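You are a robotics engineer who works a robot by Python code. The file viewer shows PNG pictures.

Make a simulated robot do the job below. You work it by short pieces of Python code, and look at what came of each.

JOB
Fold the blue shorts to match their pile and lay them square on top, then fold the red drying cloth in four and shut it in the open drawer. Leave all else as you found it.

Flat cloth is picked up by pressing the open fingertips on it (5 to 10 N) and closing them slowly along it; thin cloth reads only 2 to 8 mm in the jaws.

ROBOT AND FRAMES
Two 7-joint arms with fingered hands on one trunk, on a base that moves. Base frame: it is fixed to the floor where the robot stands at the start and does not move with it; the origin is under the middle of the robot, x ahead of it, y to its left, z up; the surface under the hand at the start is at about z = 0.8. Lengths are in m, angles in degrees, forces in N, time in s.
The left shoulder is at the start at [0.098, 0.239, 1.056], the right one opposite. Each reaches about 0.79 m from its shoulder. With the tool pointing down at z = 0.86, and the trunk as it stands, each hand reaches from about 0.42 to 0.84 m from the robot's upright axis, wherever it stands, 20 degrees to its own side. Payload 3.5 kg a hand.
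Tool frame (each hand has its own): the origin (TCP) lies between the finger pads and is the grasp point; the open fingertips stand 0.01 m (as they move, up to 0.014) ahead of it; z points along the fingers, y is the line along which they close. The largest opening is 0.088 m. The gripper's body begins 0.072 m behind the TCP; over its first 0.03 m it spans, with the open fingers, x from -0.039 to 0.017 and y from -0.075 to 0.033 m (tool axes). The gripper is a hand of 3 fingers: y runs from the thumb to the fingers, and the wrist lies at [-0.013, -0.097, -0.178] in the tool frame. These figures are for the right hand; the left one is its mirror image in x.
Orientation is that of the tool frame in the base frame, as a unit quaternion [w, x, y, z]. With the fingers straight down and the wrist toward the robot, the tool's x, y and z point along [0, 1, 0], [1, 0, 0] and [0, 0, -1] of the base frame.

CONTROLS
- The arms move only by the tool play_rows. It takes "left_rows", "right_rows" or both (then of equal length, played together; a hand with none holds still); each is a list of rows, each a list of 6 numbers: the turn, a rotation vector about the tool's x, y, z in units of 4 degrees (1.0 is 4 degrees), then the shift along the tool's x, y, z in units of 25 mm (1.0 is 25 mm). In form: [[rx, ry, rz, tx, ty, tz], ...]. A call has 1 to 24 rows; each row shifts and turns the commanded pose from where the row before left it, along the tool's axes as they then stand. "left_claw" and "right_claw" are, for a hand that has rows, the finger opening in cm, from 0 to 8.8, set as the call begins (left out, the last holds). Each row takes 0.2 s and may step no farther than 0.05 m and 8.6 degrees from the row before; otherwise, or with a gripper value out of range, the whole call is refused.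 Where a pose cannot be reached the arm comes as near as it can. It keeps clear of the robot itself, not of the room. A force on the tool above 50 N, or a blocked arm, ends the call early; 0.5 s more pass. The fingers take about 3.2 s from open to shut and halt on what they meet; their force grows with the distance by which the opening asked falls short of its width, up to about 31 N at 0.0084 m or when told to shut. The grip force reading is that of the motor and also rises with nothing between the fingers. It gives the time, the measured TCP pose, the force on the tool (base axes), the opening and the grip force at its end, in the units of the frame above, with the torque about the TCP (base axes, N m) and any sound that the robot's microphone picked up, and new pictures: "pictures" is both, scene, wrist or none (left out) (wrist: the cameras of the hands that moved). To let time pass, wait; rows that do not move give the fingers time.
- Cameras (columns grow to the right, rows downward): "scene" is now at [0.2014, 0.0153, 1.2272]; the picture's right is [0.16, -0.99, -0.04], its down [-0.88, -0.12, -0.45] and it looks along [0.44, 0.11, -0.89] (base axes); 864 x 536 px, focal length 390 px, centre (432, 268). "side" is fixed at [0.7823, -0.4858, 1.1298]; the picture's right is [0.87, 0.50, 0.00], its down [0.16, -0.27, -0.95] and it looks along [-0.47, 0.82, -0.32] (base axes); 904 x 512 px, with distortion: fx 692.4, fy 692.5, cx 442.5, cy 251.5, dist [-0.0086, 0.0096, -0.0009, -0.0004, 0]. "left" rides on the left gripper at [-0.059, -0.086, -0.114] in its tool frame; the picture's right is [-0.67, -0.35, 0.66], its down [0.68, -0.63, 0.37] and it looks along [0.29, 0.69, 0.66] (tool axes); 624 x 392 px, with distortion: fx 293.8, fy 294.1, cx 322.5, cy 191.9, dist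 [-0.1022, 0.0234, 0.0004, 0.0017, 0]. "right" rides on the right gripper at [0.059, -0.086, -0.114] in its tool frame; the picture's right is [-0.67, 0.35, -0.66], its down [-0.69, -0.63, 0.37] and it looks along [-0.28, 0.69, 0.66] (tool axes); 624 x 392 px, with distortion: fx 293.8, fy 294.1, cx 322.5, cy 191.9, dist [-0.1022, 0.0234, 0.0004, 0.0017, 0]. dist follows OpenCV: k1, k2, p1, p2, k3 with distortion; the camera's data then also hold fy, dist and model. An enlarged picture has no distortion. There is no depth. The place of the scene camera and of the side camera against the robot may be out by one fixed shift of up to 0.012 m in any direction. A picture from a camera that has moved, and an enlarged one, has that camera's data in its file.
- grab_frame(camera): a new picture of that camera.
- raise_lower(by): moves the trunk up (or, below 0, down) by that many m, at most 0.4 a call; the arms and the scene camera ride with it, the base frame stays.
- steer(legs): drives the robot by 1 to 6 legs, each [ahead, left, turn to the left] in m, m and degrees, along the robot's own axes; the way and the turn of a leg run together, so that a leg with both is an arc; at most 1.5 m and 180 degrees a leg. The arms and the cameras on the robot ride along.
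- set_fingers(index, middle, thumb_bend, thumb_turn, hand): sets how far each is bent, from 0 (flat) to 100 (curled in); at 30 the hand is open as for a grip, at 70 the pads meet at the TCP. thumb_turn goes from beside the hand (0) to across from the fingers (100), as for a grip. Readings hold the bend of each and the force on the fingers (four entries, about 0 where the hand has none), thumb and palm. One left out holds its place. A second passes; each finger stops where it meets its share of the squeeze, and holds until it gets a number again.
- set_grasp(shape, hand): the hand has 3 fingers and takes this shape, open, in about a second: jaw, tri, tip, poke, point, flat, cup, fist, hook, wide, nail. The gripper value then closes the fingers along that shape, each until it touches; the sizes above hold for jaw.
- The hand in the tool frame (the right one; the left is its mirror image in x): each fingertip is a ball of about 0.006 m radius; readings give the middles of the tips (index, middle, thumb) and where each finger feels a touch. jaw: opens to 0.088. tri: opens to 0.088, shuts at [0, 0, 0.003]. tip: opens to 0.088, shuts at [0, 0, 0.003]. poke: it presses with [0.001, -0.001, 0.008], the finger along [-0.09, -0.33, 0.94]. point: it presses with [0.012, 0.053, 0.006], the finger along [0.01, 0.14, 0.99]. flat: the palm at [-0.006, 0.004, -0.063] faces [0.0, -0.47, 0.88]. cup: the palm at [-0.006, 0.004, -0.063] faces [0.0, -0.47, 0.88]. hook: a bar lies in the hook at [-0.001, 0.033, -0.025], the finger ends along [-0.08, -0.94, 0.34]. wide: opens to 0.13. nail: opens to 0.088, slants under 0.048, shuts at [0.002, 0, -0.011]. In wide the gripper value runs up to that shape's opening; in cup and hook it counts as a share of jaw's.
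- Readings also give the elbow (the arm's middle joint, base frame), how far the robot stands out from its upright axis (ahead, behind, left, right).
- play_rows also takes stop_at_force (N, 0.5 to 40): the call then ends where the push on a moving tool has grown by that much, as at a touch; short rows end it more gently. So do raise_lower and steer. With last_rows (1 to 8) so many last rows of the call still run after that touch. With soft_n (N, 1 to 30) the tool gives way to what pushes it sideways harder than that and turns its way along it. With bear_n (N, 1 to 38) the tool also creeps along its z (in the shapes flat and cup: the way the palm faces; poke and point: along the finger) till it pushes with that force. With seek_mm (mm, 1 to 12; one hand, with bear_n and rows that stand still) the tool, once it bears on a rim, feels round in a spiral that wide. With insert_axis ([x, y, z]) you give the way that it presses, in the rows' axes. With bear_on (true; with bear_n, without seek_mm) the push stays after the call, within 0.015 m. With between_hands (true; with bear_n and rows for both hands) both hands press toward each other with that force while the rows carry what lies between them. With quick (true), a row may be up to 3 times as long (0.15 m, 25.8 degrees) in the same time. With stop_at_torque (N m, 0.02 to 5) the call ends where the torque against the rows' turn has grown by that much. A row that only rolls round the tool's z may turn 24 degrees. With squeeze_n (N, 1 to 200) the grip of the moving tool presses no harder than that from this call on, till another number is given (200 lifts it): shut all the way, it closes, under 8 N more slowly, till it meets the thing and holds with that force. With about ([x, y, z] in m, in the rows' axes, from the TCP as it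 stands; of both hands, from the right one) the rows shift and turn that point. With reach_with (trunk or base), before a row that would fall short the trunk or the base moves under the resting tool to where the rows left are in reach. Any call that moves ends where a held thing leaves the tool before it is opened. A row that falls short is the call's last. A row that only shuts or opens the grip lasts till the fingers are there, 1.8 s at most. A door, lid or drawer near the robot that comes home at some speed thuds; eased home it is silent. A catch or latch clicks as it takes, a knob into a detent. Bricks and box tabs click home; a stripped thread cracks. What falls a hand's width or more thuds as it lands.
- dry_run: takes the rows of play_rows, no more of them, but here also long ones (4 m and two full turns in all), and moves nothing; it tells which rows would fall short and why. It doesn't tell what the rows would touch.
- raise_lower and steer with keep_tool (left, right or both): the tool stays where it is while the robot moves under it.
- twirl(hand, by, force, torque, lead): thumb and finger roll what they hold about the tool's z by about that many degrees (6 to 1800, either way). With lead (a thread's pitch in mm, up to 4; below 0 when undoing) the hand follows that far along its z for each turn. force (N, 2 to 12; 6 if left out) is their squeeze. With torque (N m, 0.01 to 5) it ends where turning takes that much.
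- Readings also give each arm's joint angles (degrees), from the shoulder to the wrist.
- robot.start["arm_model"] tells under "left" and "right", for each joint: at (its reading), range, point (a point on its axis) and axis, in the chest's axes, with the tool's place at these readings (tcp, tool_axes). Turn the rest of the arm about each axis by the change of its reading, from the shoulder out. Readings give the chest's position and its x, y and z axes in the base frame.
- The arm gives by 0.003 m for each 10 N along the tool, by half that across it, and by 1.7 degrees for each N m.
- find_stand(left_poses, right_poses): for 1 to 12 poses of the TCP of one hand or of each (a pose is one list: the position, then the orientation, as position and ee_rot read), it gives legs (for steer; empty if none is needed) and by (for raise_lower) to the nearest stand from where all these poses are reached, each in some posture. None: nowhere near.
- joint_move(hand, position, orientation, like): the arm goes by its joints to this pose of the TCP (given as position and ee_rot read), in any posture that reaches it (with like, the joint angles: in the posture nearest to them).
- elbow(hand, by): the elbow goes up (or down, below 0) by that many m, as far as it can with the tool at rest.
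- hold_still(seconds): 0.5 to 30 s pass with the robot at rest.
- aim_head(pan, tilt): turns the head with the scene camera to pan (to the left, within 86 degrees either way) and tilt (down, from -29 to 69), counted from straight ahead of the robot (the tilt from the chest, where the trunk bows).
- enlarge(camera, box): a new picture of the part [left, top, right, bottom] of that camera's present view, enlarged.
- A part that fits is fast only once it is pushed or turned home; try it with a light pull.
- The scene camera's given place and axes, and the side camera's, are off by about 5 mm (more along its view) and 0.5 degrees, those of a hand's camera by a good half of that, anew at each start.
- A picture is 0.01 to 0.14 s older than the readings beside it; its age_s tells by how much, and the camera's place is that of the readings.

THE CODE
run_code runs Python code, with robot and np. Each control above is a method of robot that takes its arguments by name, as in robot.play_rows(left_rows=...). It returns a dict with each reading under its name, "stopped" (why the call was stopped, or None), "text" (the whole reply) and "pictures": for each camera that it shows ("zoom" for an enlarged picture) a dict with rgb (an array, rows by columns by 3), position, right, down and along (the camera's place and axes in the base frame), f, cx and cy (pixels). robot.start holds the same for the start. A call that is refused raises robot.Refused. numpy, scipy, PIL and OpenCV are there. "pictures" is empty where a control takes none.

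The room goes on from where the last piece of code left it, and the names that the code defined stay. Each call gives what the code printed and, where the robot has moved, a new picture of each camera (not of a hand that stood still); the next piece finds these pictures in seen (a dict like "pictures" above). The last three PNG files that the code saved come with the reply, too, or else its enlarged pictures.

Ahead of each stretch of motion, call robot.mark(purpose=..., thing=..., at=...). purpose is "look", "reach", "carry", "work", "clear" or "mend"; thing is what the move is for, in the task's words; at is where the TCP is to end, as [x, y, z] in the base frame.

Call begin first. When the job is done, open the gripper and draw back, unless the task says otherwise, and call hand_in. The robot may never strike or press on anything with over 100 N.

Request:
begin()

```text
The code runs in /workdir/runs/start0.
t: 0.0
left_position: [0.446, 0.3405, 1.0416]
left_ee_rot: [0.0, 0.707, 0.707, 0.0]
left_wrist_force: [0.0, 0.0, 0.0]
left_wrist_torque: [0.0, 0.0, 0.0]
left_grip_width: 0.0877
left_grasp_force: 0.0
left_shape: jaw
left_bend: [30.0, 30.0, 30.0, 97.0]
left_finger forces: [0.0, 0.0, 0.0, 0.0, 0.0, 0.0]
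left_fingertips: [[-0.005, 0.0492, 0.002], [0.0086, 0.0495, 0.0029], [0.0004, -0.0502, 0.0015]]
left_joint angles: [43.3, 130.8, -15.8, 125.9, 123.2, -59.4, 55.4]
left_elbow: [0.087, 0.475, 1.244]
right_position: [0.5161, -0.1202, 1.0171]
right_ee_rot: [0.0, 0.708, 0.707, 0.0]
right_wrist_force: [0.0, 0.0, 0.0]
right_wrist_torque: [0.0, 0.0, 0.0]
right_grip_width: 0.0876
right_grasp_force: 0.0
right_shape: jaw
right_bend: [30.0, 30.0, 30.0, 97.0]
right_finger forces: [0.1, 0.0, 0.1, 0.0, 0.0, 0.0]
right_fingertips: [[0.0046, 0.0492, 0.0021], [-0.0088, 0.0508, 0.0028], [0.0001, -0.0504, 0.0009]]
right_joint angles: [130.2, 68.7, -92.9, 119.8, -124.7, 86.8, -123.1]
right_elbow: [0.31, -0.399, 1.228]
trunk travel left (down, up): [-0.146, 0.308]
robot x, y, heading: [-0.0019, 0.0022, 0.1]
stands out: [0.58, 0.24, 0.55, 0.47]
chest position: [0.0482, 0.0007, 1.063]
chest axes: [[0.9681, -0.0002, -0.2505], [0.0, 1.0, -0.0007], [0.2505, 0.0006, 0.9681]]
head pan, tilt: [9.4, 48.7]
at 0 s; pictures: scene, right, left, side
```

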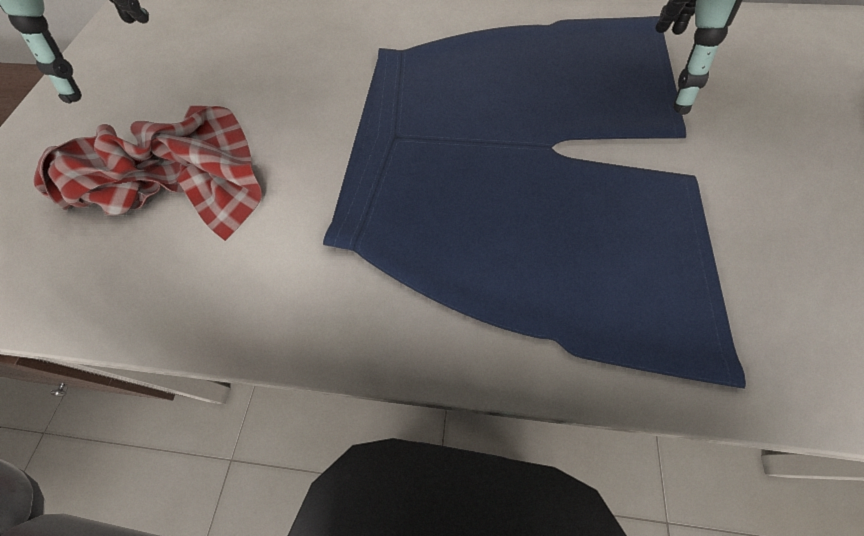

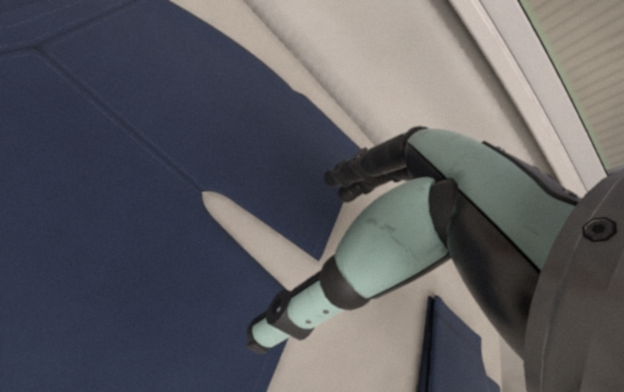

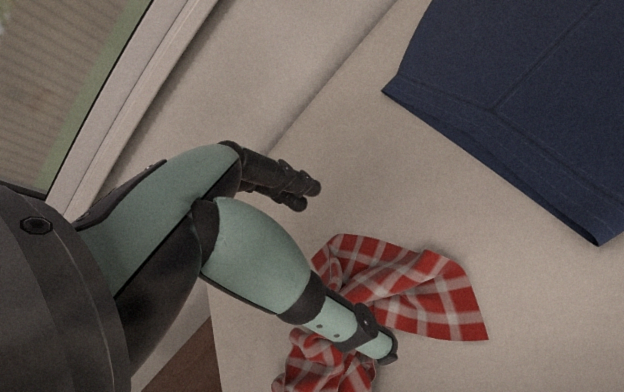

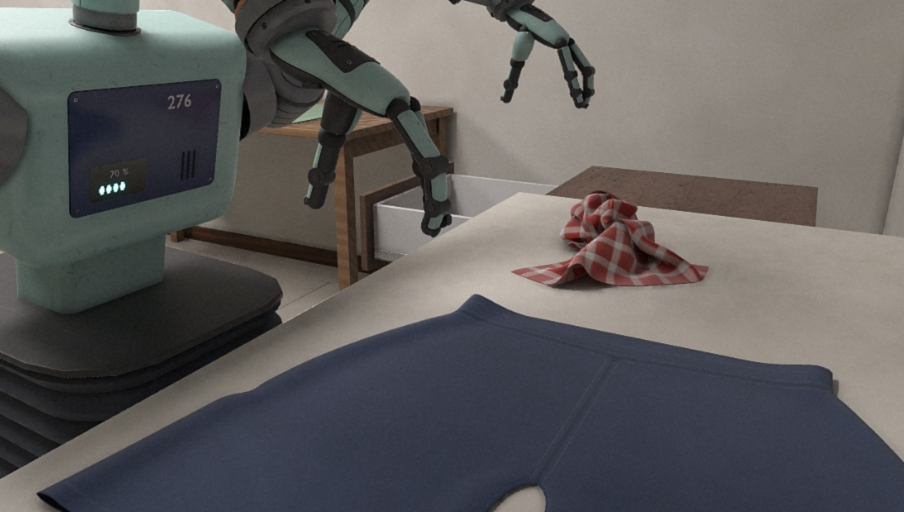

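```python
import numpy as np, json
from PIL import Image
print(robot.start.keys())
print({k:(v if k!='rgb' else v.shape) for k,v in robot.start['pictures']['scene'].items()})
print(robot.start['arm_model'])
S0=robot.start['pictures']
robot.mark(purpose="look", thing="pile of shorts", at=[0.5161,-0.1202,1.0171])
r=robot.aim_head(pan=-40,tilt=42)
P1=r['pictures']['scene']
Image.fromarray(P1['rgb']).save('a.png')
print(r['text'])
```

```text
dict_keys(['stopped', 'text', 't', 'left_position', 'left_ee_rot', 'left_wrist_force', 'left_wrist_torque', 'left_grip_width', 'left_grasp_force', 'left_shape', 'left_bend', 'left_finger forces', 'left_fingertips', 'left_joint angles', 'left_elbow', 'right_position', 'right_ee_rot', 'right_wrist_force', 'right_wrist_torque', 'right_grip_width', 'right_grasp_force', 'right_shape', 'right_bend', 'right_finger forces', 'right_fingertips', 'right_joint angles', 'right_elbow', 'trunk travel left (down, up)', 'robot x, y, heading', 'stands out', 'chest position', 'chest axes', 'head pan, tilt', 'pictures', 'arm_model'])
{'position': array([0.2014, 0.0153, 1.2272]), 'right': array([ 0.1589, -0.9865, -0.0405]), 'down': array([-0.8831, -0.1237, -0.4525]), 'along': array([ 0.4414,  0.1076, -0.8908]), 'f': 389.8, 'cx': 432.0, 'cy': 268.0, 'age_s': 0.035, 'rgb': (536, 864, 3)}
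{'left': {'at': [43.29, 130.84, -15.8, 125.88, 123.22, -59.4, 55.42], 'range': [[-66.0, 170.0], [-23.0, 147.0], [-147.0, 147.0], [2.0, 144.0], [-164.0, 164.0], [-164.0, 164.0], [-172.0, 172.0]], 'point': [[0.0363, 0.1723, 0.0007], [0.0499, 0.2381, 0.0059], [0.0249, 0.3093, 0.0555], [-0.0084, 0.4744, 0.1855], [0.0791, 0.4472, 0.2137], [0.2477, 0.3516, 0.2286], [0.2908, 0.3516, 0.1945]], 'axis': [[0.0011, -0.9552, -0.2961], [0.7258, -0.2029, 0.6573], [0.277, -0.7884, -0.5493], [0.4083, 0.6141, -0.6754], [-0.8671, 0.4922, -0.0767], [-0.8341, -0.4921, -0.2492], [-0.7843, -0.0013, 0.6204]], 'slides': [False, False, False, False, False, False, False], 'tcp': [0.3864, 0.3391, 0.0811], 'tool_axes': [[-0.001, 1.0, 0.0008], [0.9675, 0.0008, 0.253], [0.253, 0.001, -0.9675]]}, 'right': {'at': [130.19, 68.71, -92.91, 119.83, -124.68, 86.82, -123.08], 'range': [[-66.0, 170.0], [-23.0, 147.0], [-147.0, 147.0], [2.0, 144.0], [-164.0, 164.0], [-164.0, 164.0], [-172.0, 172.0]], 'point': [[0.0363, -0.1737, 0.0004], [0.0514, -0.2314, 0.0318], [0.0942, -0.2883, 0.0874], [0.2122, -0.3999, 0.2249], [0.2614, -0.3185, 0.237], [0.3217, -0.1343, 0.2219], [0.3649, -0.1343, 0.1878]], 'axis': [[-0.0008, -0.9555, 0.2949], [0.6477, -0.2252, -0.7278], [0.4734, -0.6295, 0.6161], [-0.6166, 0.2627, 0.7422], [0.3102, 0.9475, -0.0777], [-0.0564, 0.4743, -0.8786], [0.7849, 0.0002, -0.6196]], 'slides': [False, False, False, False, False, False, False], 'tcp': [0.4606, -0.1215, 0.0746], 'tool_axes': [[0.0012, 1.0, 0.0018], [0.9672, -0.0016, 0.254], [0.254, 0.0015, -0.9672]]}}
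t: 1.6
left_position: [0.4459, 0.3404, 1.0413]
left_ee_rot: [0.0, 0.706, 0.708, -0.001]
left_wrist_force: [-0.1, 0.8, 0.0]
left_wrist_torque: [-0.16, -0.02, -0.09]
left_grip_width: 0.0877
left_grasp_force: 0.0
left_shape: jaw
left_bend: [30.0, 30.0, 30.0, 97.0]
left_finger forces: [0.0, 0.0, 0.0, 0.0, 0.1, 0.1]
left_fingertips: [[-0.005, 0.0492, 0.002], [0.0086, 0.0495, 0.0029], [0.0004, -0.0502, 0.0015]]
left_joint angles: [43.3, 130.8, -15.8, 125.9, 123.3, -59.4, 55.4]
left_elbow: [0.087, 0.475, 1.244]
right_position: [0.5165, -0.1201, 1.0172]
right_ee_rot: [0.0, 0.708, 0.707, 0.0]
right_wrist_force: [0.1, -0.2, 0.1]
right_wrist_torque: [0.1, 0.12, 0.0]
right_grip_width: 0.0877
right_grasp_force: 0.0
right_shape: jaw
right_bend: [30.0, 30.0, 30.0, 97.0]
right_finger forces: [0.0, 0.1, 0.0, 0.1, 0.0, 0.0]
right_fingertips: [[0.0046, 0.0492, 0.0021], [-0.0088, 0.0508, 0.0028], [0.0001, -0.0504, 0.0009]]
right_joint angles: [130.2, 68.6, -92.9, 119.7, -124.6, 86.8, -123.2]
right_elbow: [0.31, -0.399, 1.228]
trunk travel left (down, up): [-0.146, 0.308]
robot x, y, heading: [-0.0019, 0.0022, 0.1]
stands out: [0.58, 0.24, 0.55, 0.47]
chest position: [0.0482, 0.0007, 1.063]
chest axes: [[0.9681, -0.0002, -0.2505], [0.0, 1.0, -0.0006], [0.2505, 0.0006, 0.9681]]
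head pan, tilt: [-40.0, 42.0]
at 2 s; pictures: scene, side, a.png
```

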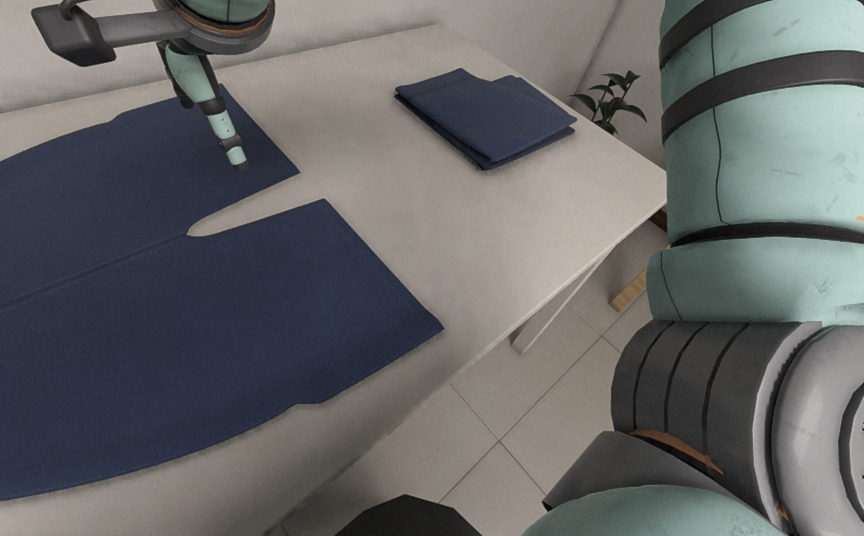

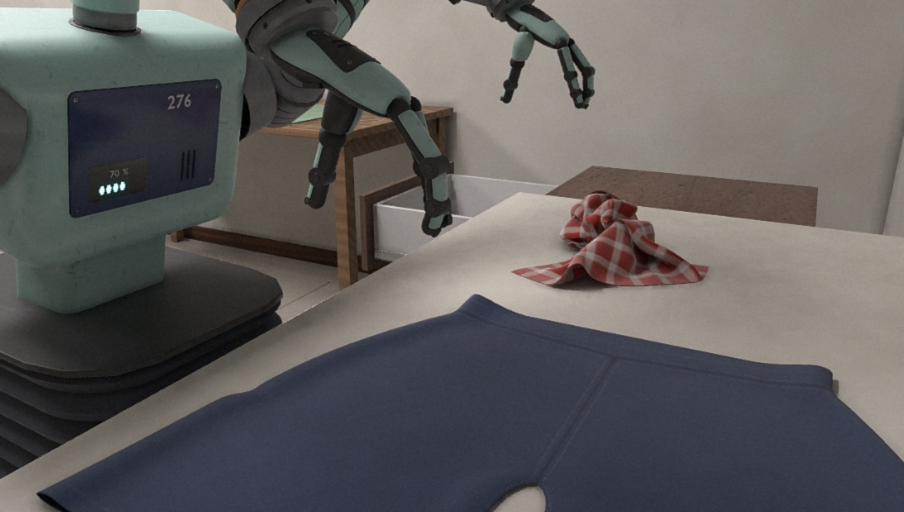

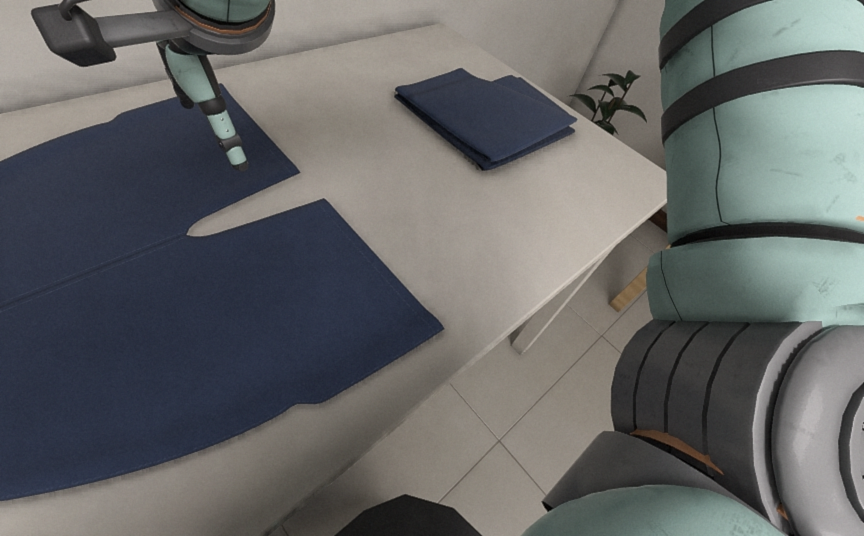

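```python
import cv2
z=robot.enlarge(camera='scene',box=[380,50,600,190])
Z1=z['pictures']['zoom']
print({k:(v if k!='rgb' else v.shape) for k,v in Z1.items()})
def gam(img,g=0.6):
    return (255*(img/255.)**g).astype(np.uint8)
Image.fromarray(gam(Z1['rgb'])).save('a.png')
def ray(P,u,v):
    if P.get('dist') is not None:
        K=np.array([[P['f'],0,P['cx']],[0,P.get('fy',P['f']),P['cy']],[0,0,1]])
        x,y=cv2.undistortPoints(np.array([[[u,v]]],float),K,np.array(P['dist'],float))[0,0]
    else:
        x=(u-P['cx'])/P['f'];y=(v-P['cy'])/P['f']
    d=np.array(P['along'])+x*np.array(P['right'])+y*np.array(P['down'])
    return d/np.linalg.norm(d)
def px(P,u,v,z=0.8):
    d=ray(P,u,v);o=np.array(P['position'])
    return o+d*(z-o[2])/d[2]
def proj(P,pts):
    pts=np.asarray(pts,float)
    q=pts-np.array(P['position'])
    w=q@np.array(P['along'])
    x=q@np.array(P['right'])/w;y=q@np.array(P['down'])/w
    if P.get('dist') is not None:
        k1,k2,p1,p2,k3=P['dist']
        r2=x*x+y*y; s=1+k1*r2+k2*r2*r2+k3*r2**3
        x,y=x*s+2*p1*x*y+p2*(r2+2*x*x), y*s+p1*(r2+2*y*y)+2*p2*x*y
    u=P['cx']+P['f']*x;v=P['cy']+P.get('fy',P['f'])*y
    u=np.where(w>0,u,-1e4)
    return np.stack([u,v],-1)
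def tri(obs):
    A=np.zeros((3,3));b=np.zeros(3)
    for P,u,v in obs:
        d=ray(P,u,v);M=np.eye(3)-np.outer(d,d);A+=M;b+=M@np.array(P['position'])
    p=np.linalg.solve(A,b)
    return p,[np.linalg.norm(np.cross(p-np.array(P['position']),ray(P,u,v))) for P,u,v in obs]
def top(P,xr=(0.2,1.0),yr=(-0.9,0.7),z=0.8,s=1000,grid=True,g=0.7,step=0.05):
    H=int((xr[1]-xr[0])*s);W=int((yr[1]-yr[0])*s)
    X,Y=np.meshgrid(xr[1]-np.arange(H)/s, yr[1]-np.arange(W)/s,indexing='ij')
    uv=proj(P,np.stack([X,Y,np.full_like(X,z)],-1)).astype(np.float32)
    im=cv2.remap(gam(P['rgb'],g),uv[...,0],uv[...,1],cv2.INTER_CUBIC)
    if grid:
        ov=im.copy()
        for x in np.arange(np.ceil(xr[0]/step)*step,xr[1],step):
            r_=int(round((xr[1]-x)*s));cv2.line(ov,(0,r_),(W,r_),(255,255,0),1)
        for y in np.arange(np.ceil(yr[0]/step)*step,yr[1],step):
            c=int(round((yr[1]-y)*s));cv2.line(ov,(c,0),(c,H),(255,255,0),1)
        im=cv2.addWeighted(im,0.75,ov,0.25,0)
        for x in np.arange(np.ceil(xr[0]/step)*step,xr[1],step):
            r_=int(round((xr[1]-x)*s));cv2.putText(im,'%.2f'%x,(2,r_-2),0,0.4,(0,255,0),1)
        for y in np.arange(np.ceil(yr[0]/step)*step,yr[1],step):
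            c=int(round((yr[1]-y)*s));cv2.putText(im,'%.2f'%y,(c-15,12),0,0.35,(0,255,0),1)
    return im
def save(im,n='a.png'): Image.fromarray(im).save(n)
print(S0['side'].keys())
sc=S0['scene'];sd=S0['side']
print(tri([(sc,323,244),(sd,475,294)]),tri([(sc,379,48),(sd,832,370)]),tri([(sc,745,387),(sd,37,493)]),tri([(sc,552,148),(sd,540,485)]),tri([(sc,226,240),(sd,512,272)]))
save(top(sc,yr=(-0.5,0.8)),'b.png')
save(top(P1,yr=(-1.0,0.3)),'c.png')
```

```text
{'position': array([ 0.1903, -0.0603,  1.2412]), 'right': array([-0.6218, -0.7663,  0.1614]), 'down': array([-0.6829,  0.4297, -0.5907]), 'along': array([ 0.3834, -0.4775, -0.7906]), 'f': 1492.5, 'cx': 209.9, 'cy': 834.6, 'age_s': 0.02, 'rgb': (536, 864, 3)}
dict_keys(['position', 'right', 'down', 'along', 'f', 'cx', 'cy', 'fy', 'dist', 'model', 'age_s', 'rgb'])
(array([0.42394944, 0.20830369, 0.81328426]), [np.float64(0.0035415475865880073), np.float64(0.003541547586588049)]) (array([0.81017739, 0.22180147, 0.80926319]), [np.float64(0.00027154501315631636), np.float64(0.0002715450131561568)]) (array([ 0.32006532, -0.2703801 ,  0.80697527]), [np.float64(0.00028123587035353367), np.float64(0.0002812358703533733)]) (array([ 0.62760289, -0.07269911,  0.80053214]), [np.float64(0.0004827380836589945), np.float64(0.00048273808365896834)]) (array([0.41609377, 0.3406382 , 0.80047743]), [np.float64(0.00011546089549509216), np.float64(0.00011546089549515402)])
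at 2 s; pictures: a.png, b.png, c.png
```

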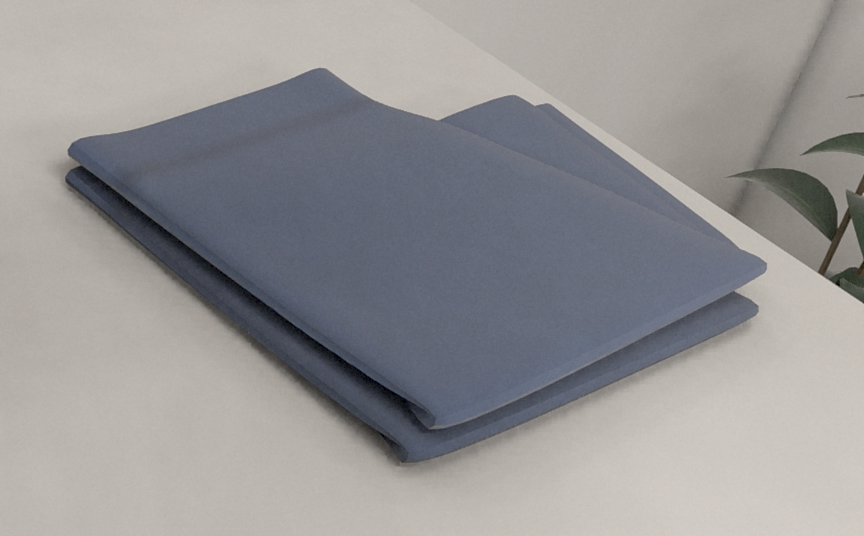

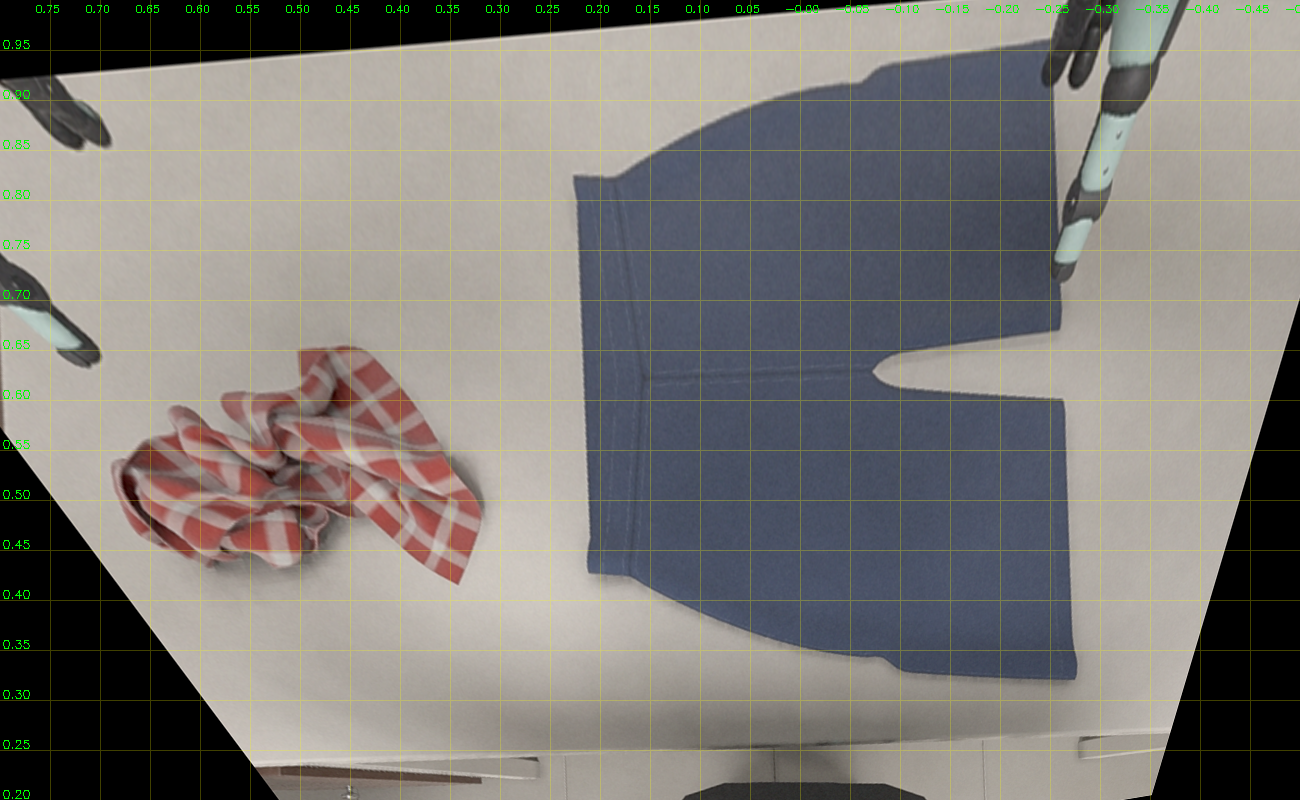

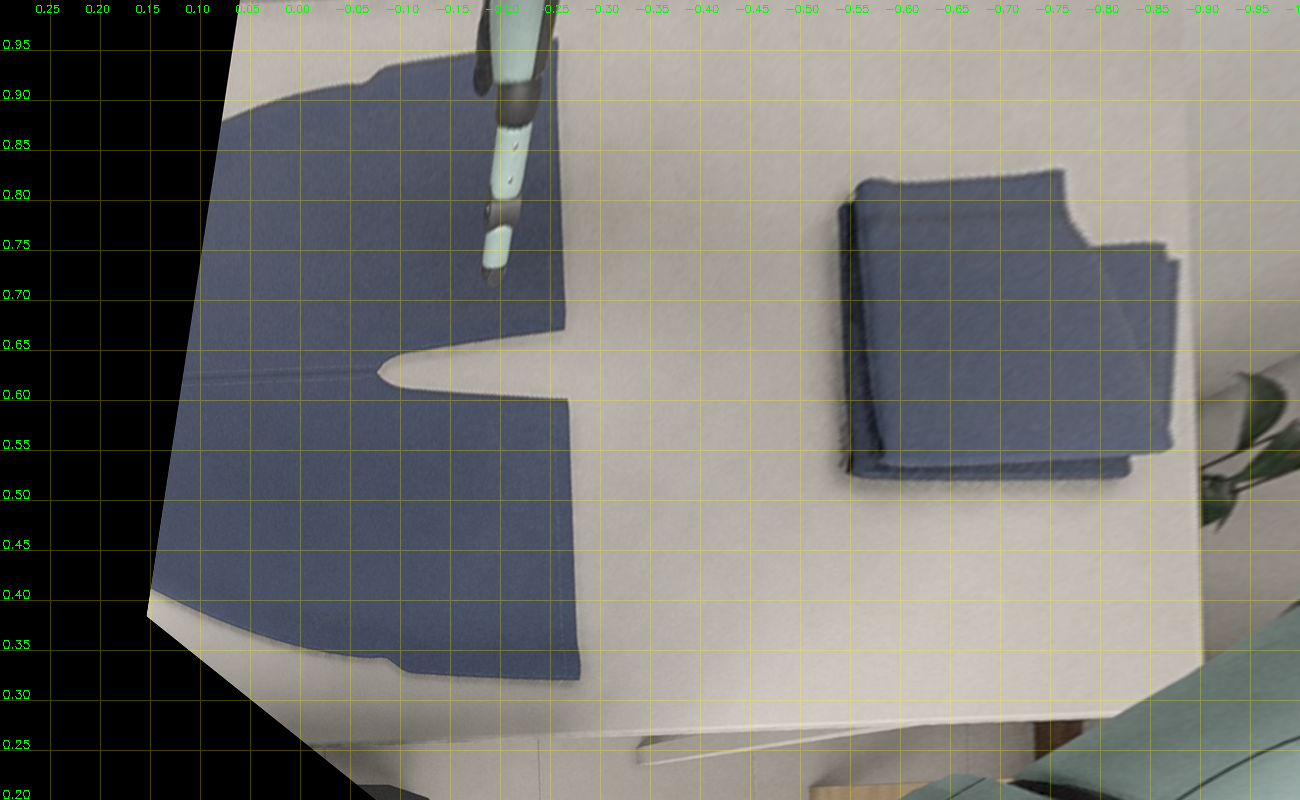

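```python
from scipy.spatial.transform import Rotation as Rot, Slerp
def q2R(q): return Rot.from_quat([q[1],q[2],q[3],q[0]])
def R2q(R):
    x,y,z,w=R.as_quat(); return [float(w),float(x),float(y),float(z)]
R0=Rot.from_matrix(np.array([[0,1,0],[1,0,0],[0,0,-1]]).T)
def ori(yaw=0,tilt=0,roll=0):
    # tilt>0: fingers point forward (away from wrist); yaw about base z; roll about the yawed x
    return Rot.from_euler('z',yaw,degrees=True)*Rot.from_euler('x',roll,degrees=True)*Rot.from_euler('y',-tilt,degrees=True)*R0
def pose(p,R): return [float(a) for a in p]+R2q(R)
print(ori(0,30).as_matrix())
for tl in (0,15,30):
  for x in (0.85,0.9,0.94):
    try:
        r=robot.find_stand(right_poses=[pose([x,-0.23,0.81],ori(0,tl))])
        print(tl,x,r['text'][:300])
    except Exception as e: print(e)
for p in ([0.34,-0.25,0.83],):
  for tl in (0,15,30):
    r=robot.find_stand(right_poses=[pose(p,ori(0,tl))]); print(p,tl,r['text'][:300])
print(r.keys())
print(tri([(sc,392,438),(sd,282,290)]))
```

```text
[[ 0.         0.8660254  0.5      ]
 [ 1.         0.         0.       ]
 [ 0.         0.5       -0.8660254]]
0 0.85 legs: [[0.15, 0.0, 0.0], [0.0, 0.0, 15.0]]
by: 0.0
0 0.9 legs: [[0.15, 0.0, 0.0], [0.0, 0.0, 30.0]]
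by: 0.0
0 0.94 legs: [[0.15, -0.075, 0.0], [0.0, 0.0, 30.0]]
by: 0.0
15 0.85 legs: [[0.15, 0.0, 0.0]]
by: 0.0
15 0.9 legs: [[0.15, 0.0, 0.0], [0.0, 0.0, 15.0]]
by: 0.0
15 0.94 legs: [[0.15, 0.0, 0.0], [0.0, 0.0, 30.0]]
by: 0.0
30 0.85 legs: [[0.075, 0.0, 0.0]]
by: -0.1
30 0.9 legs: [[0.15, 0.0, 0.0], [0.0, 0.0, 15.0]]
by: 0.0
30 0.94 legs: [[0.15, 0.0, 0.0], [0.0, 0.0, 30.0]]
by: 0.0
[0.34, -0.25, 0.83] 0 legs: []
by: 0.1
[0.34, -0.25, 0.83] 15 legs: []
by: 0.1
[0.34, -0.25, 0.83] 30 legs: []
by: 0.1
dict_keys(['stopped', 'text', 'legs', 'by', 'pictures'])
(array([0.2228834 , 0.08024771, 0.82253779]), [np.float64(0.009612153294640836), np.float64(0.009612153294640912)])
at 2 s; pictures: scene, side
```

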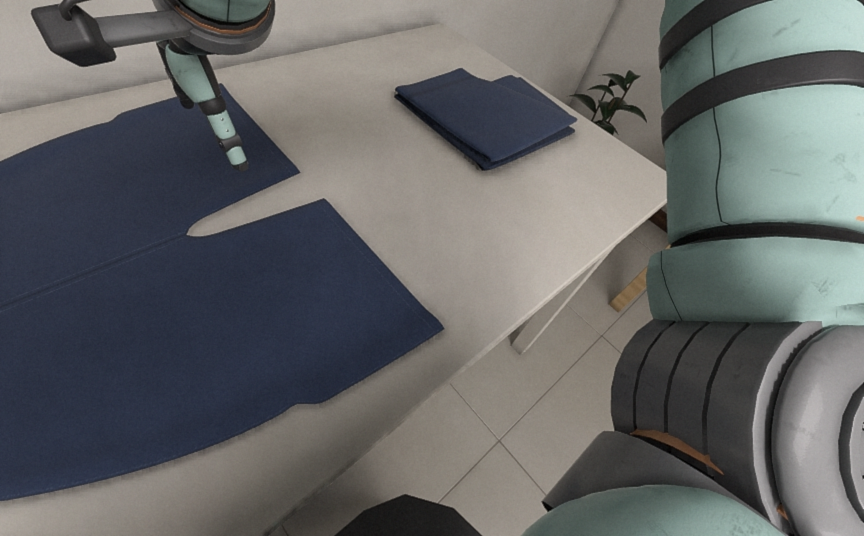

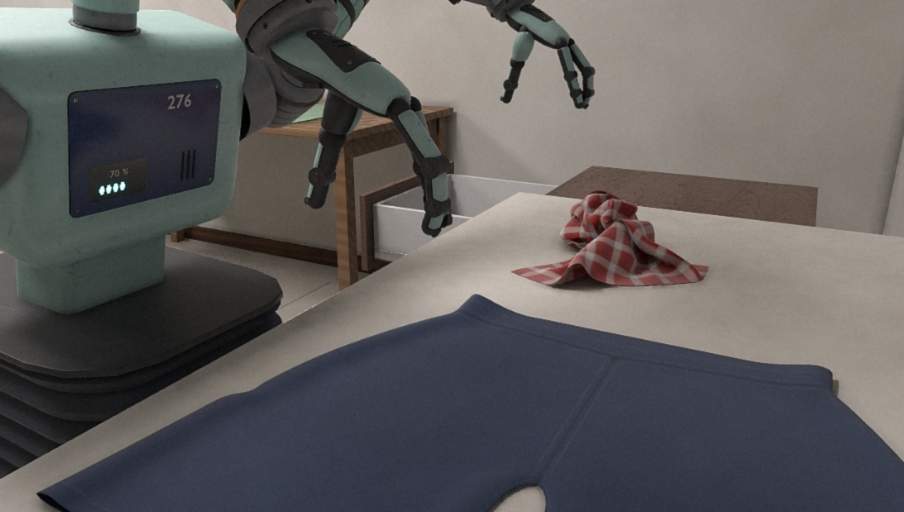

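```python
z1=robot.enlarge(camera='side',box=[10,420,170,510])['pictures']['zoom']
z2=robot.enlarge(camera='side',box=[420,270,570,355])['pictures']['zoom']
z3=robot.enlarge(camera='scene',box=[440,120,520,180])['pictures']['zoom']
z4=robot.enlarge(camera='scene',box=[385,55,505,125])['pictures']['zoom']
def mosaic(ims,cols=2,w=800):
    ims=[cv2.resize(i,(w,int(w*0.6))) for i in ims]
    while len(ims)%cols: ims.append(np.zeros_like(ims[0]))
    return np.vstack([np.hstack(ims[i:i+cols]) for i in range(0,len(ims),cols)])
save(mosaic([gam(z['rgb']) for z in (z1,z2,z3,z4)]),'a.png')
save(top(sc,xr=(0.0,0.4),yr=(-0.4,0.4),z=0.82),'b.png')
AM=robot.start['arm_model']
def fk(h,q,allp=False):
    m=AM[h];T=np.eye(4);pts=[]
    for i in range(7):
        a=np.array(m['axis'][i]);a=a/np.linalg.norm(a);p=np.array(m['point'][i])
        pts.append((T@np.r_[p,1])[:3])
        R=Rot.from_rotvec(a*np.radians(q[i]-m['at'][i])).as_matrix()
        M=np.eye(4);M[:3,:3]=R;M[:3,3]=p-R@p;T=T@M
    p=(T@np.r_[m['tcp'],1])[:3];R=T[:3,:3]@np.array(m['tool_axes']).T
    return (p,R,np.array(pts)) if allp else (p,R)
from scipy.optimize import least_squares
CH0=(np.array(robot.start['chest position']),np.array(robot.start['chest axes']).T)
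def chest(dx=0,dy=0,yaw=0,dz=0):
    Rz=Rot.from_euler('z',yaw,degrees=True).as_matrix()
    return (Rz@CH0[0]+[dx,dy,dz],Rz@CH0[1])
def ik(h,p,R,ch=CH0,q0=None):
    m=AM[h];q0=np.array(m['at'] if q0 is None else q0,float)
    lo,hi=np.array(m['range']).T
    pc=ch[1].T@(np.array(p)-ch[0]);Rc=ch[1].T@R.as_matrix()
    def f(q):
        a,b=fk(h,q);return np.r_[(a-pc)*1000,Rot.from_matrix(b@Rc.T).as_rotvec()*200,(q-q0)*0.005]
    s=least_squares(f,np.clip(q0,lo+2.1,hi-2.1),bounds=(lo+2,hi-2),max_nfev=60)
    return s.x,np.linalg.norm(s.fun[:3]),np.degrees(np.linalg.norm(s.fun[3:6])/200)
for tl in (0,15,30,45):
    q,e,a=ik('right',[0.96,-0.23,0.81],ori(0,tl)); print(tl,q.round(0),round(e,1),round(a,1))
```

```text
0 [  94.   24.  -86.   11. -100.   27. -170.] 123.0 19.2
15 [  92.   24.  -83.   11. -112.   17. -156.] 110.0 12.2
30 [  91.   23.  -96.   11. -153.    7.  -97.] 101.2 5.9
45 [  92.   18. -145.    8. -162.   13.  -42.] 98.8 5.5
at 2 s; pictures: a.png, b.png
```

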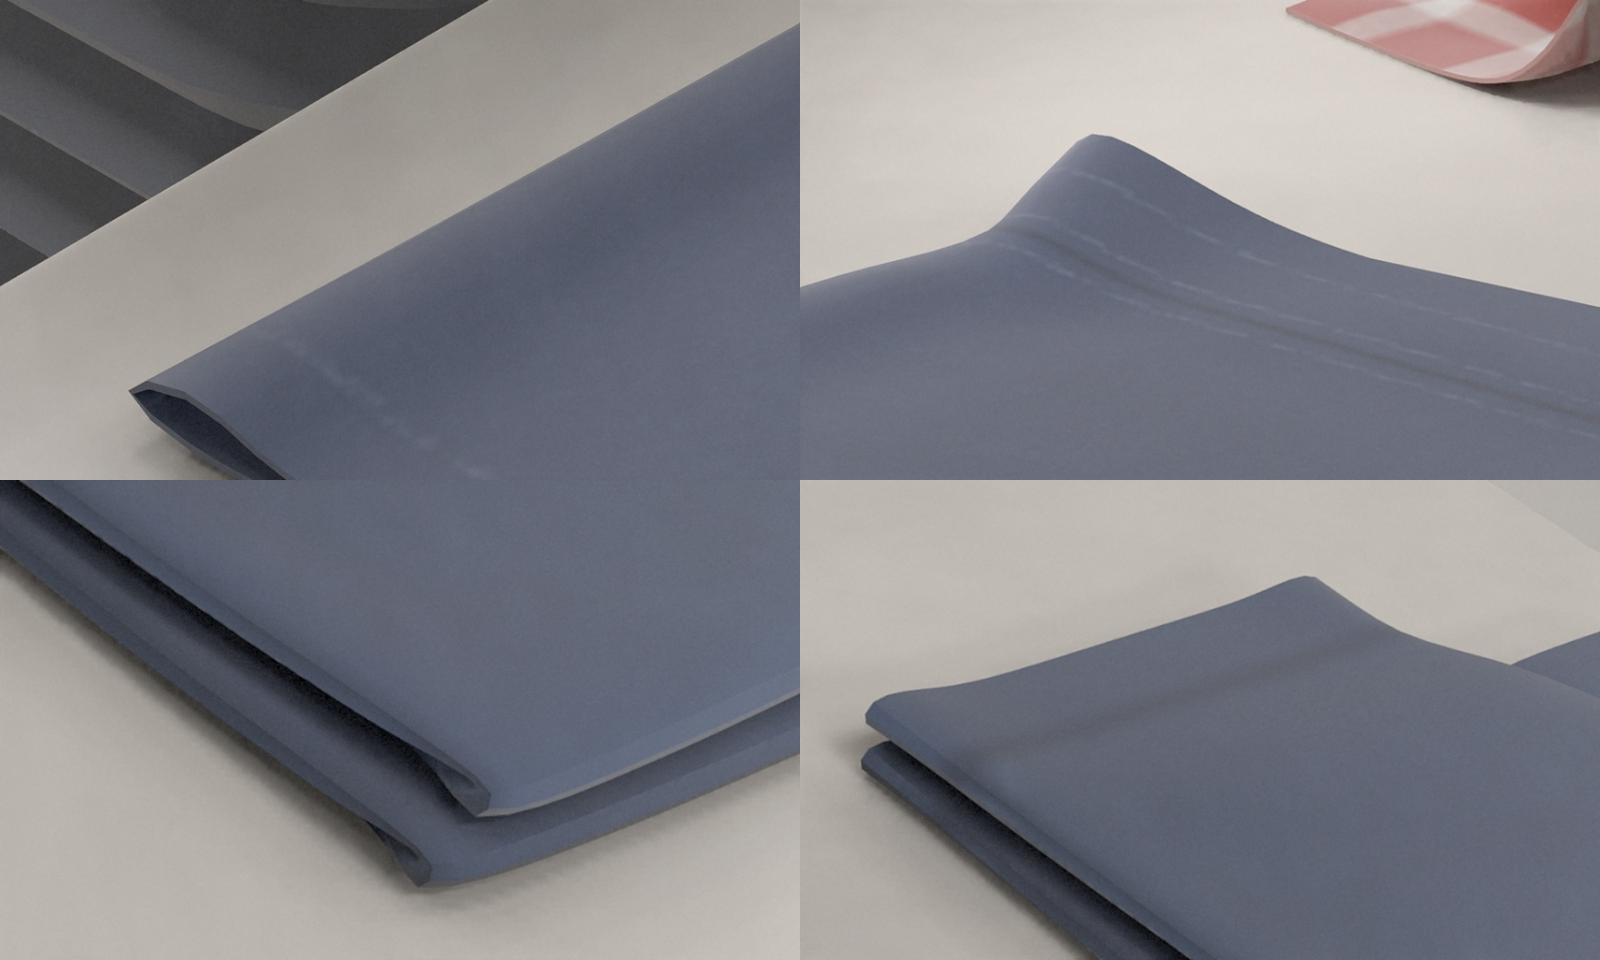

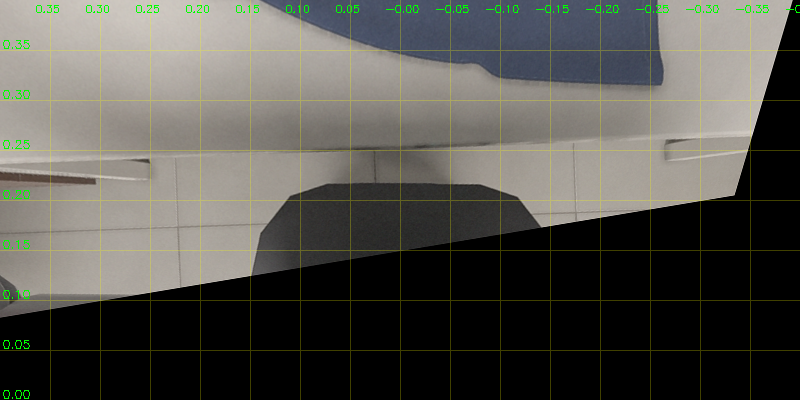

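```python
ST=dict(robot.start); 
def upd(r):
    for k,v in r.items():
        if k not in('pictures','text'): ST[k]=v
    return r
def cur(h): return np.array(ST[h+'_position'],float),q2R(ST[h+'_ee_rot'])
def rows_from(p0,Ra,poses):
    rows=[]
    for p,R in poses:
        p=np.array(p,float)
        rows.append([float(a) for a in np.r_[np.degrees((Ra.inv()*R).as_rotvec())/4,Ra.inv().apply(p-p0)/0.025]])
        p0,Ra=p,R
    return rows
def dry(h,poses):
    r=robot.dry_run(**{h+'_rows':rows_from(*cur(h),poses)}); return r['text']
for tl in (0,30):
  for x in (0.80,0.84,0.88,0.92,0.95):
    print(tl,x,dry('right',[([x,-0.23,0.81],ori(0,tl))]).replace('\n',' | ')[:420])
# chest front from the side camera, by symmetry
def symm(P,a,b):
    def f(v): return np.r_[proj(P,[v[0],v[1],v[2]])-a,proj(P,[v[0],-v[1],v[2]])-b]
    s=least_squares(f,[0.15,0.1,1.0]);return s.x.round(3),s.fun.round(1)
print(symm(sd,[220,79],[68,92]),symm(sd,[214,183],[71,217]),symm(sd,[232,218],[45,266]))
```

```text
0 0.8 right hand would fall short: row 1 (row 1: joint 7 at its end (1 is at the shoulder); short by 0.019 m and 0.0 degrees; the last pose is in reach with the trunk moved by -0.1 m; with reach_with the robot looks for a place from which the rows are in reach) | right fingertips at the last pose, as now bent (base frame): [[0.848, -0.226, 0.81], [0.849, -0.24, 0.809], [0.749, -0.231, 0.811]]
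0 0.84 right hand would fall short: row 1 (row 1: joint 7 at its end (1 is at the shoulder); short by 0.064 m and 0.0 degrees; the last pose is in reach with the trunk moved by -0.1 m; with reach_with the robot looks for a place from which the rows are in reach) | right fingertips at the last pose, as now bent (base frame): [[0.888, -0.226, 0.81], [0.889, -0.24, 0.809], [0.789, -0.231, 0.811]]
0 0.88 right hand would fall short: row 1 (row 1: joint 7 at its end (1 is at the shoulder); short by 0.109 m and 0.0 degrees; no clear posture reaches the last pose from here; it does with the base 0.1 m ahead and 0.0 to the left and the trunk moved by -0.15; with reach_with the robot looks for a place from which the rows are in reach) | right fingertips at the last pose, as now bent (base frame): [[0.928, -0.226, 0.81], [
0 0.92 right hand would fall short: row 1 (row 1: joint 7 at its end (1 is at the shoulder); short by 0.151 m and 0.0 degrees; no clear posture reaches the last pose from here; it does with the base 0.1 m ahead and 0.0 to the left and the trunk moved by -0.15; with reach_with the robot looks for a place from which the rows are in reach) | right fingertips at the last pose, as now bent (base frame): [[0.968, -0.226, 0.81], [
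0 0.95 right hand would fall short: row 1 (row 1: joint 7 at its end (1 is at the shoulder); short by 0.183 m and 0.0 degrees; no clear posture reaches the last pose from here; it does with the base 0.2 m ahead and 0.0 to the left and the trunk moved by -0.15; with reach_with the robot looks for a place from which the rows are in reach) | right fingertips at the last pose, as now bent (base frame): [[0.998, -0.226, 0.81], [
30 0.8 right hand would fall short: row 1 (row 1: joint 5 at its end (1 is at the shoulder); short by 0.073 m and 6.0 degrees; another posture of the arm reaches the last pose; with reach_with the robot looks for a place from which the rows are in reach) | right fingertips at the last pose, as now bent (base frame): [[0.843, -0.226, 0.835], [0.844, -0.24, 0.834], [0.756, -0.231, 0.786]]
30 0.84 every row is in reach | right fingertips at the last pose, as now bent (base frame): [[0.883, -0.226, 0.835], [0.884, -0.24, 0.834], [0.796, -0.23, 0.786]]
30 0.88 right hand would fall short: row 1 (row 1: the arm is stretched; short by 0.033 m and 2.0 degrees; the last pose is in reach with the trunk moved by -0.1 m; with reach_with the robot looks for a place from which the rows are in reach) | right fingertips at the last pose, as now bent (base frame): [[0.923, -0.226, 0.835], [0.924, -0.24, 0.834], [0.836, -0.231, 0.786]]
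30 0.92 right hand would fall short: row 1 (row 1: the arm is stretched; short by 0.079 m and 5.0 degrees; the last pose is in reach with the trunk moved by -0.1 m; with reach_with the robot looks for a place from which the rows are in reach) | right fingertips at the last pose, as now bent (base frame): [[0.963, -0.226, 0.835], [0.964, -0.24, 0.834], [0.876, -0.231, 0.786]]
30 0.95 right hand would fall short: row 1 (row 1: the arm is stretched; short by 0.112 m and 7.0 degrees; no clear posture reaches the last pose from here; it does with the base 0.1 m ahead and 0.0 to the left and the trunk moved by -0.15; with reach_with the robot looks for a place from which the rows are in reach) | right fingertips at the last pose, as now bent (base frame): [[0.993, -0.226, 0.835], [0.994, -0.24, 0.834]
(array([0.155, 0.092, 1.067]), array([-0. , -0.4,  0. ,  0.3])) (array([0.126, 0.093, 0.943]), array([-0.2, -0.8,  0.2,  0.6])) (array([0.117, 0.122, 0.895]), array([-1.4, -4.6,  1.1,  3.5]))
at 2 s; pictures: scene, side
```

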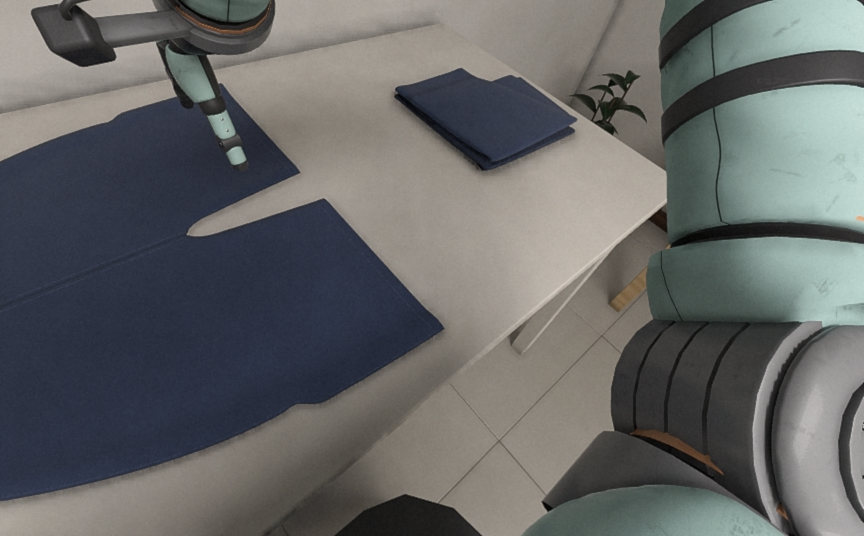

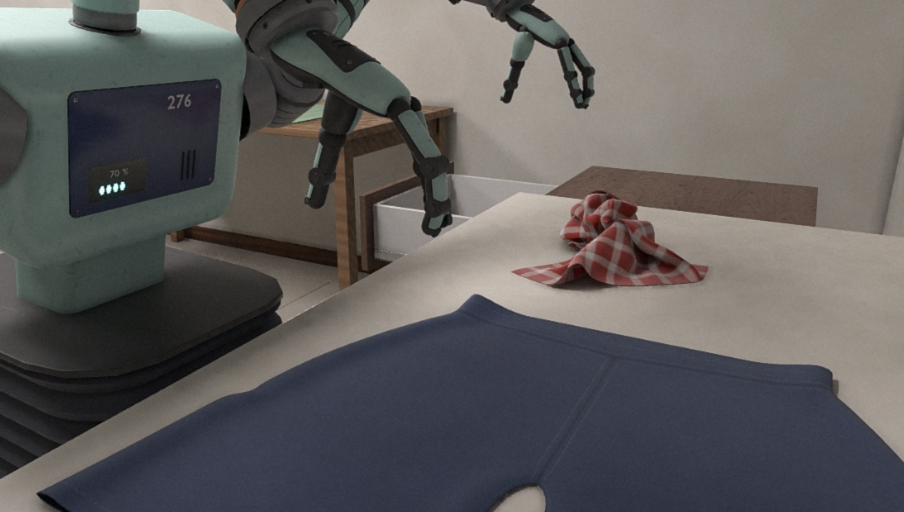

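```python
def ori2(yaw,lean=0,tilt=0):
    # jaws (tool y) horizontal at heading yaw; lean>0 turns the fingers toward the left of that heading
    return Rot.from_euler('z',yaw,degrees=True)*Rot.from_euler('x',lean,degrees=True)*Rot.from_euler('y',-tilt,degrees=True)*R0
print(ori2(-50,40).as_matrix().round(2))
def short(t):
    t=t.split('\n')[0]
    if 'every row' in t: return 'OK'
    import re
    m=re.search(r'short by ([\d.]+)',t)
    s=m.group(1) if m else ''
    if 'another posture' in t: s+=' posture'
    m=re.search(r'in reach with the trunk moved by ([-\d.]+)',t)
    if m: s+=' trunk'+m.group(1)
    if 'with the base' in t: s+=' BASE'
    return s
for yaw,lean,tl in ((0,0,10),(0,0,20),(0,0,30),(-30,30,0),(-40,40,0),(-50,45,0),(-50,55,0),(40,-40,0),(50,-50,0),(-30,30,10),(30,-30,10)):
    print(yaw,lean,tl,[(x,short(dry('right',[([x,-0.235,0.812],ori2(yaw,lean,tl))]))) for x in (0.88,0.90,0.92,0.93,0.94)])
```

```text
[[ 0.59  0.64  0.49]
 [ 0.49 -0.77  0.41]
 [ 0.64  0.   -0.77]]
0 0 10 [(0.88, '0.077 BASE'), (0.9, '0.1 BASE'), (0.92, '0.123 BASE'), (0.93, '0.133 BASE'), (0.94, '0.145 BASE')]
0 0 20 [(0.88, '0.05 trunk-0.1'), (0.9, '0.073 trunk-0.1'), (0.92, '0.097 BASE'), (0.93, '0.108 BASE'), (0.94, '0.119 BASE')]
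0 0 30 [(0.88, '0.033 trunk-0.1'), (0.9, '0.055 trunk-0.1'), (0.92, '0.079 trunk-0.1'), (0.93, '0.089 BASE'), (0.94, '0.102 BASE')]
-30 30 0 [(0.88, '0.069 trunk-0.1'), (0.9, '0.092 BASE'), (0.92, '0.115 BASE'), (0.93, '0.127 BASE'), (0.94, '0.137 BASE')]
-40 40 0 [(0.88, '0.051 trunk-0.1'), (0.9, '0.073 trunk-0.1'), (0.92, '0.097 BASE'), (0.93, '0.108 BASE'), (0.94, '0.12 BASE')]
-50 45 0 [(0.88, '0.039 trunk-0.05'), (0.9, '0.061 trunk-0.1'), (0.92, '0.085 BASE'), (0.93, '0.096 BASE'), (0.94, '0.108 BASE')]
-50 55 0 [(0.88, '0.03 trunk-0.1'), (0.9, '0.052 trunk-0.1'), (0.92, '0.075 trunk-0.1'), (0.93, '0.086 trunk-0.1'), (0.94, '0.097 BASE')]
40 -40 0 [(0.88, '0.104 trunk-0.1'), (0.9, '0.129 BASE'), (0.92, '0.151 BASE'), (0.93, '0.162 BASE'), (0.94, '0.176 BASE')]
50 -50 0 [(0.88, '0.07 trunk-0.05'), (0.9, '0.098 trunk-0.1'), (0.92, '0.124 BASE'), (0.93, '0.138 BASE'), (0.94, '0.152 BASE')]
-30 30 10 [(0.88, '0.048 trunk-0.1'), (0.9, '0.072 trunk-0.1'), (0.92, '0.094 BASE'), (0.93, '0.106 BASE'), (0.94, '0.117 BASE')]
30 -30 10 [(0.88, '0.092 trunk-0.1'), (0.9, '0.113 BASE'), (0.92, '0.136 BASE'), (0.93, '0.15 BASE'), (0.94, '0.162 BASE')]
at 2 s; pictures: scene, side
```

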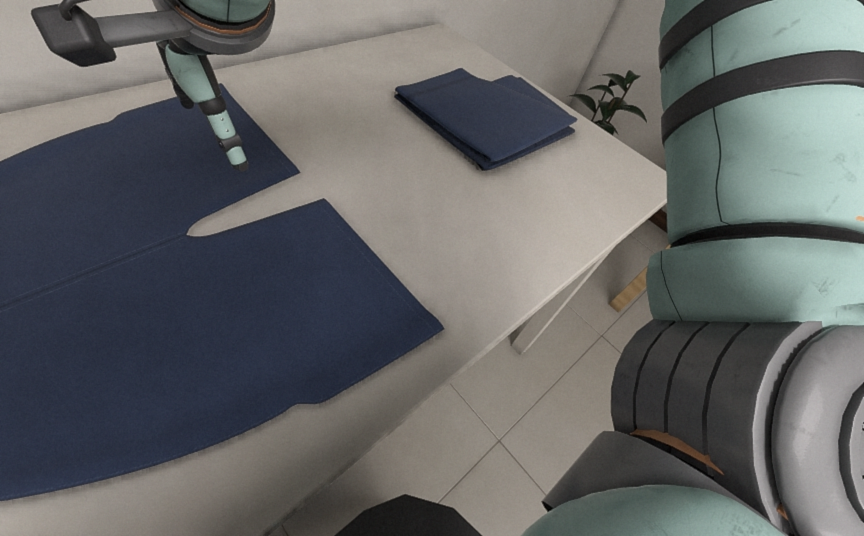

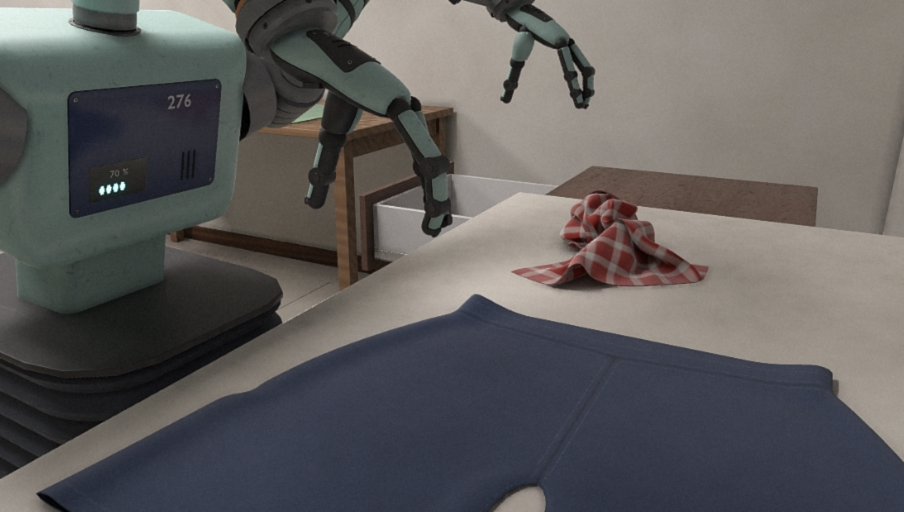

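```python
robot.mark(purpose="reach", thing="blue shorts", at=[0.5165,-0.12,0.917])
r=upd(robot.raise_lower(by=-0.1))
print(r['text'])
ca=np.array(r['chest axes']);bow=np.degrees(np.arcsin(ca[2][0]));print(bow)
r=upd(robot.aim_head(pan=0,tilt=float(48-bow)))
P2=r['pictures']['scene']
```

```text
t: 3.4
left_position: [0.4441, 0.3407, 0.9439]
left_ee_rot: [0.002, 0.706, 0.708, 0.001]
left_wrist_force: [1.5, 0.4, -0.5]
left_wrist_torque: [-0.29, 0.13, 0.13]
left_grip_width: 0.0877
left_grasp_force: 0.1
left_shape: jaw
left_bend: [30.0, 30.0, 30.0, 97.0]
left_finger forces: [0.0, 0.0, 0.0, 0.0, 0.0, 0.0]
left_fingertips: [[-0.005, 0.0492, 0.002], [0.0086, 0.0495, 0.0029], [0.0004, -0.0502, 0.0015]]
left_joint angles: [71.1, 147.4, -30.4, 131.8, 137.6, -57.2, 44.3]
left_elbow: [0.07, 0.441, 1.137]
right_position: [0.5146, -0.1205, 0.9191]
right_ee_rot: [0.001, 0.708, 0.707, 0.001]
right_wrist_force: [-0.1, -1.2, 0.3]
right_wrist_torque: [0.44, 0.24, -0.05]
right_grip_width: 0.0877
right_grasp_force: 0.0
right_shape: jaw
right_bend: [30.0, 30.0, 30.0, 97.0]
right_finger forces: [0.0, 0.1, 0.0, 0.0, 0.1, 0.0]
right_fingertips: [[0.0046, 0.0492, 0.0021], [-0.0088, 0.0508, 0.0028], [0.0001, -0.0504, 0.0009]]
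right_joint angles: [137.8, 74.3, -79.6, 128.0, -127.8, 103.4, -127.1]
right_elbow: [0.357, -0.415, 1.087]
trunk travel left (down, up): [-0.046, 0.408]
robot x, y, heading: [-0.0019, 0.0022, 0.1]
stands out: [0.58, 0.25, 0.52, 0.48]
chest position: [0.1005, 0.0005, 0.9426]
chest axes: [[0.9053, -0.0002, -0.4247], [0.0, 1.0, -0.0005], [0.4247, 0.0005, 0.9053]]
head pan, tilt: [-40.0, 42.0]
25.131675870216704
at 5 s; pictures: scene, right, left, side
```

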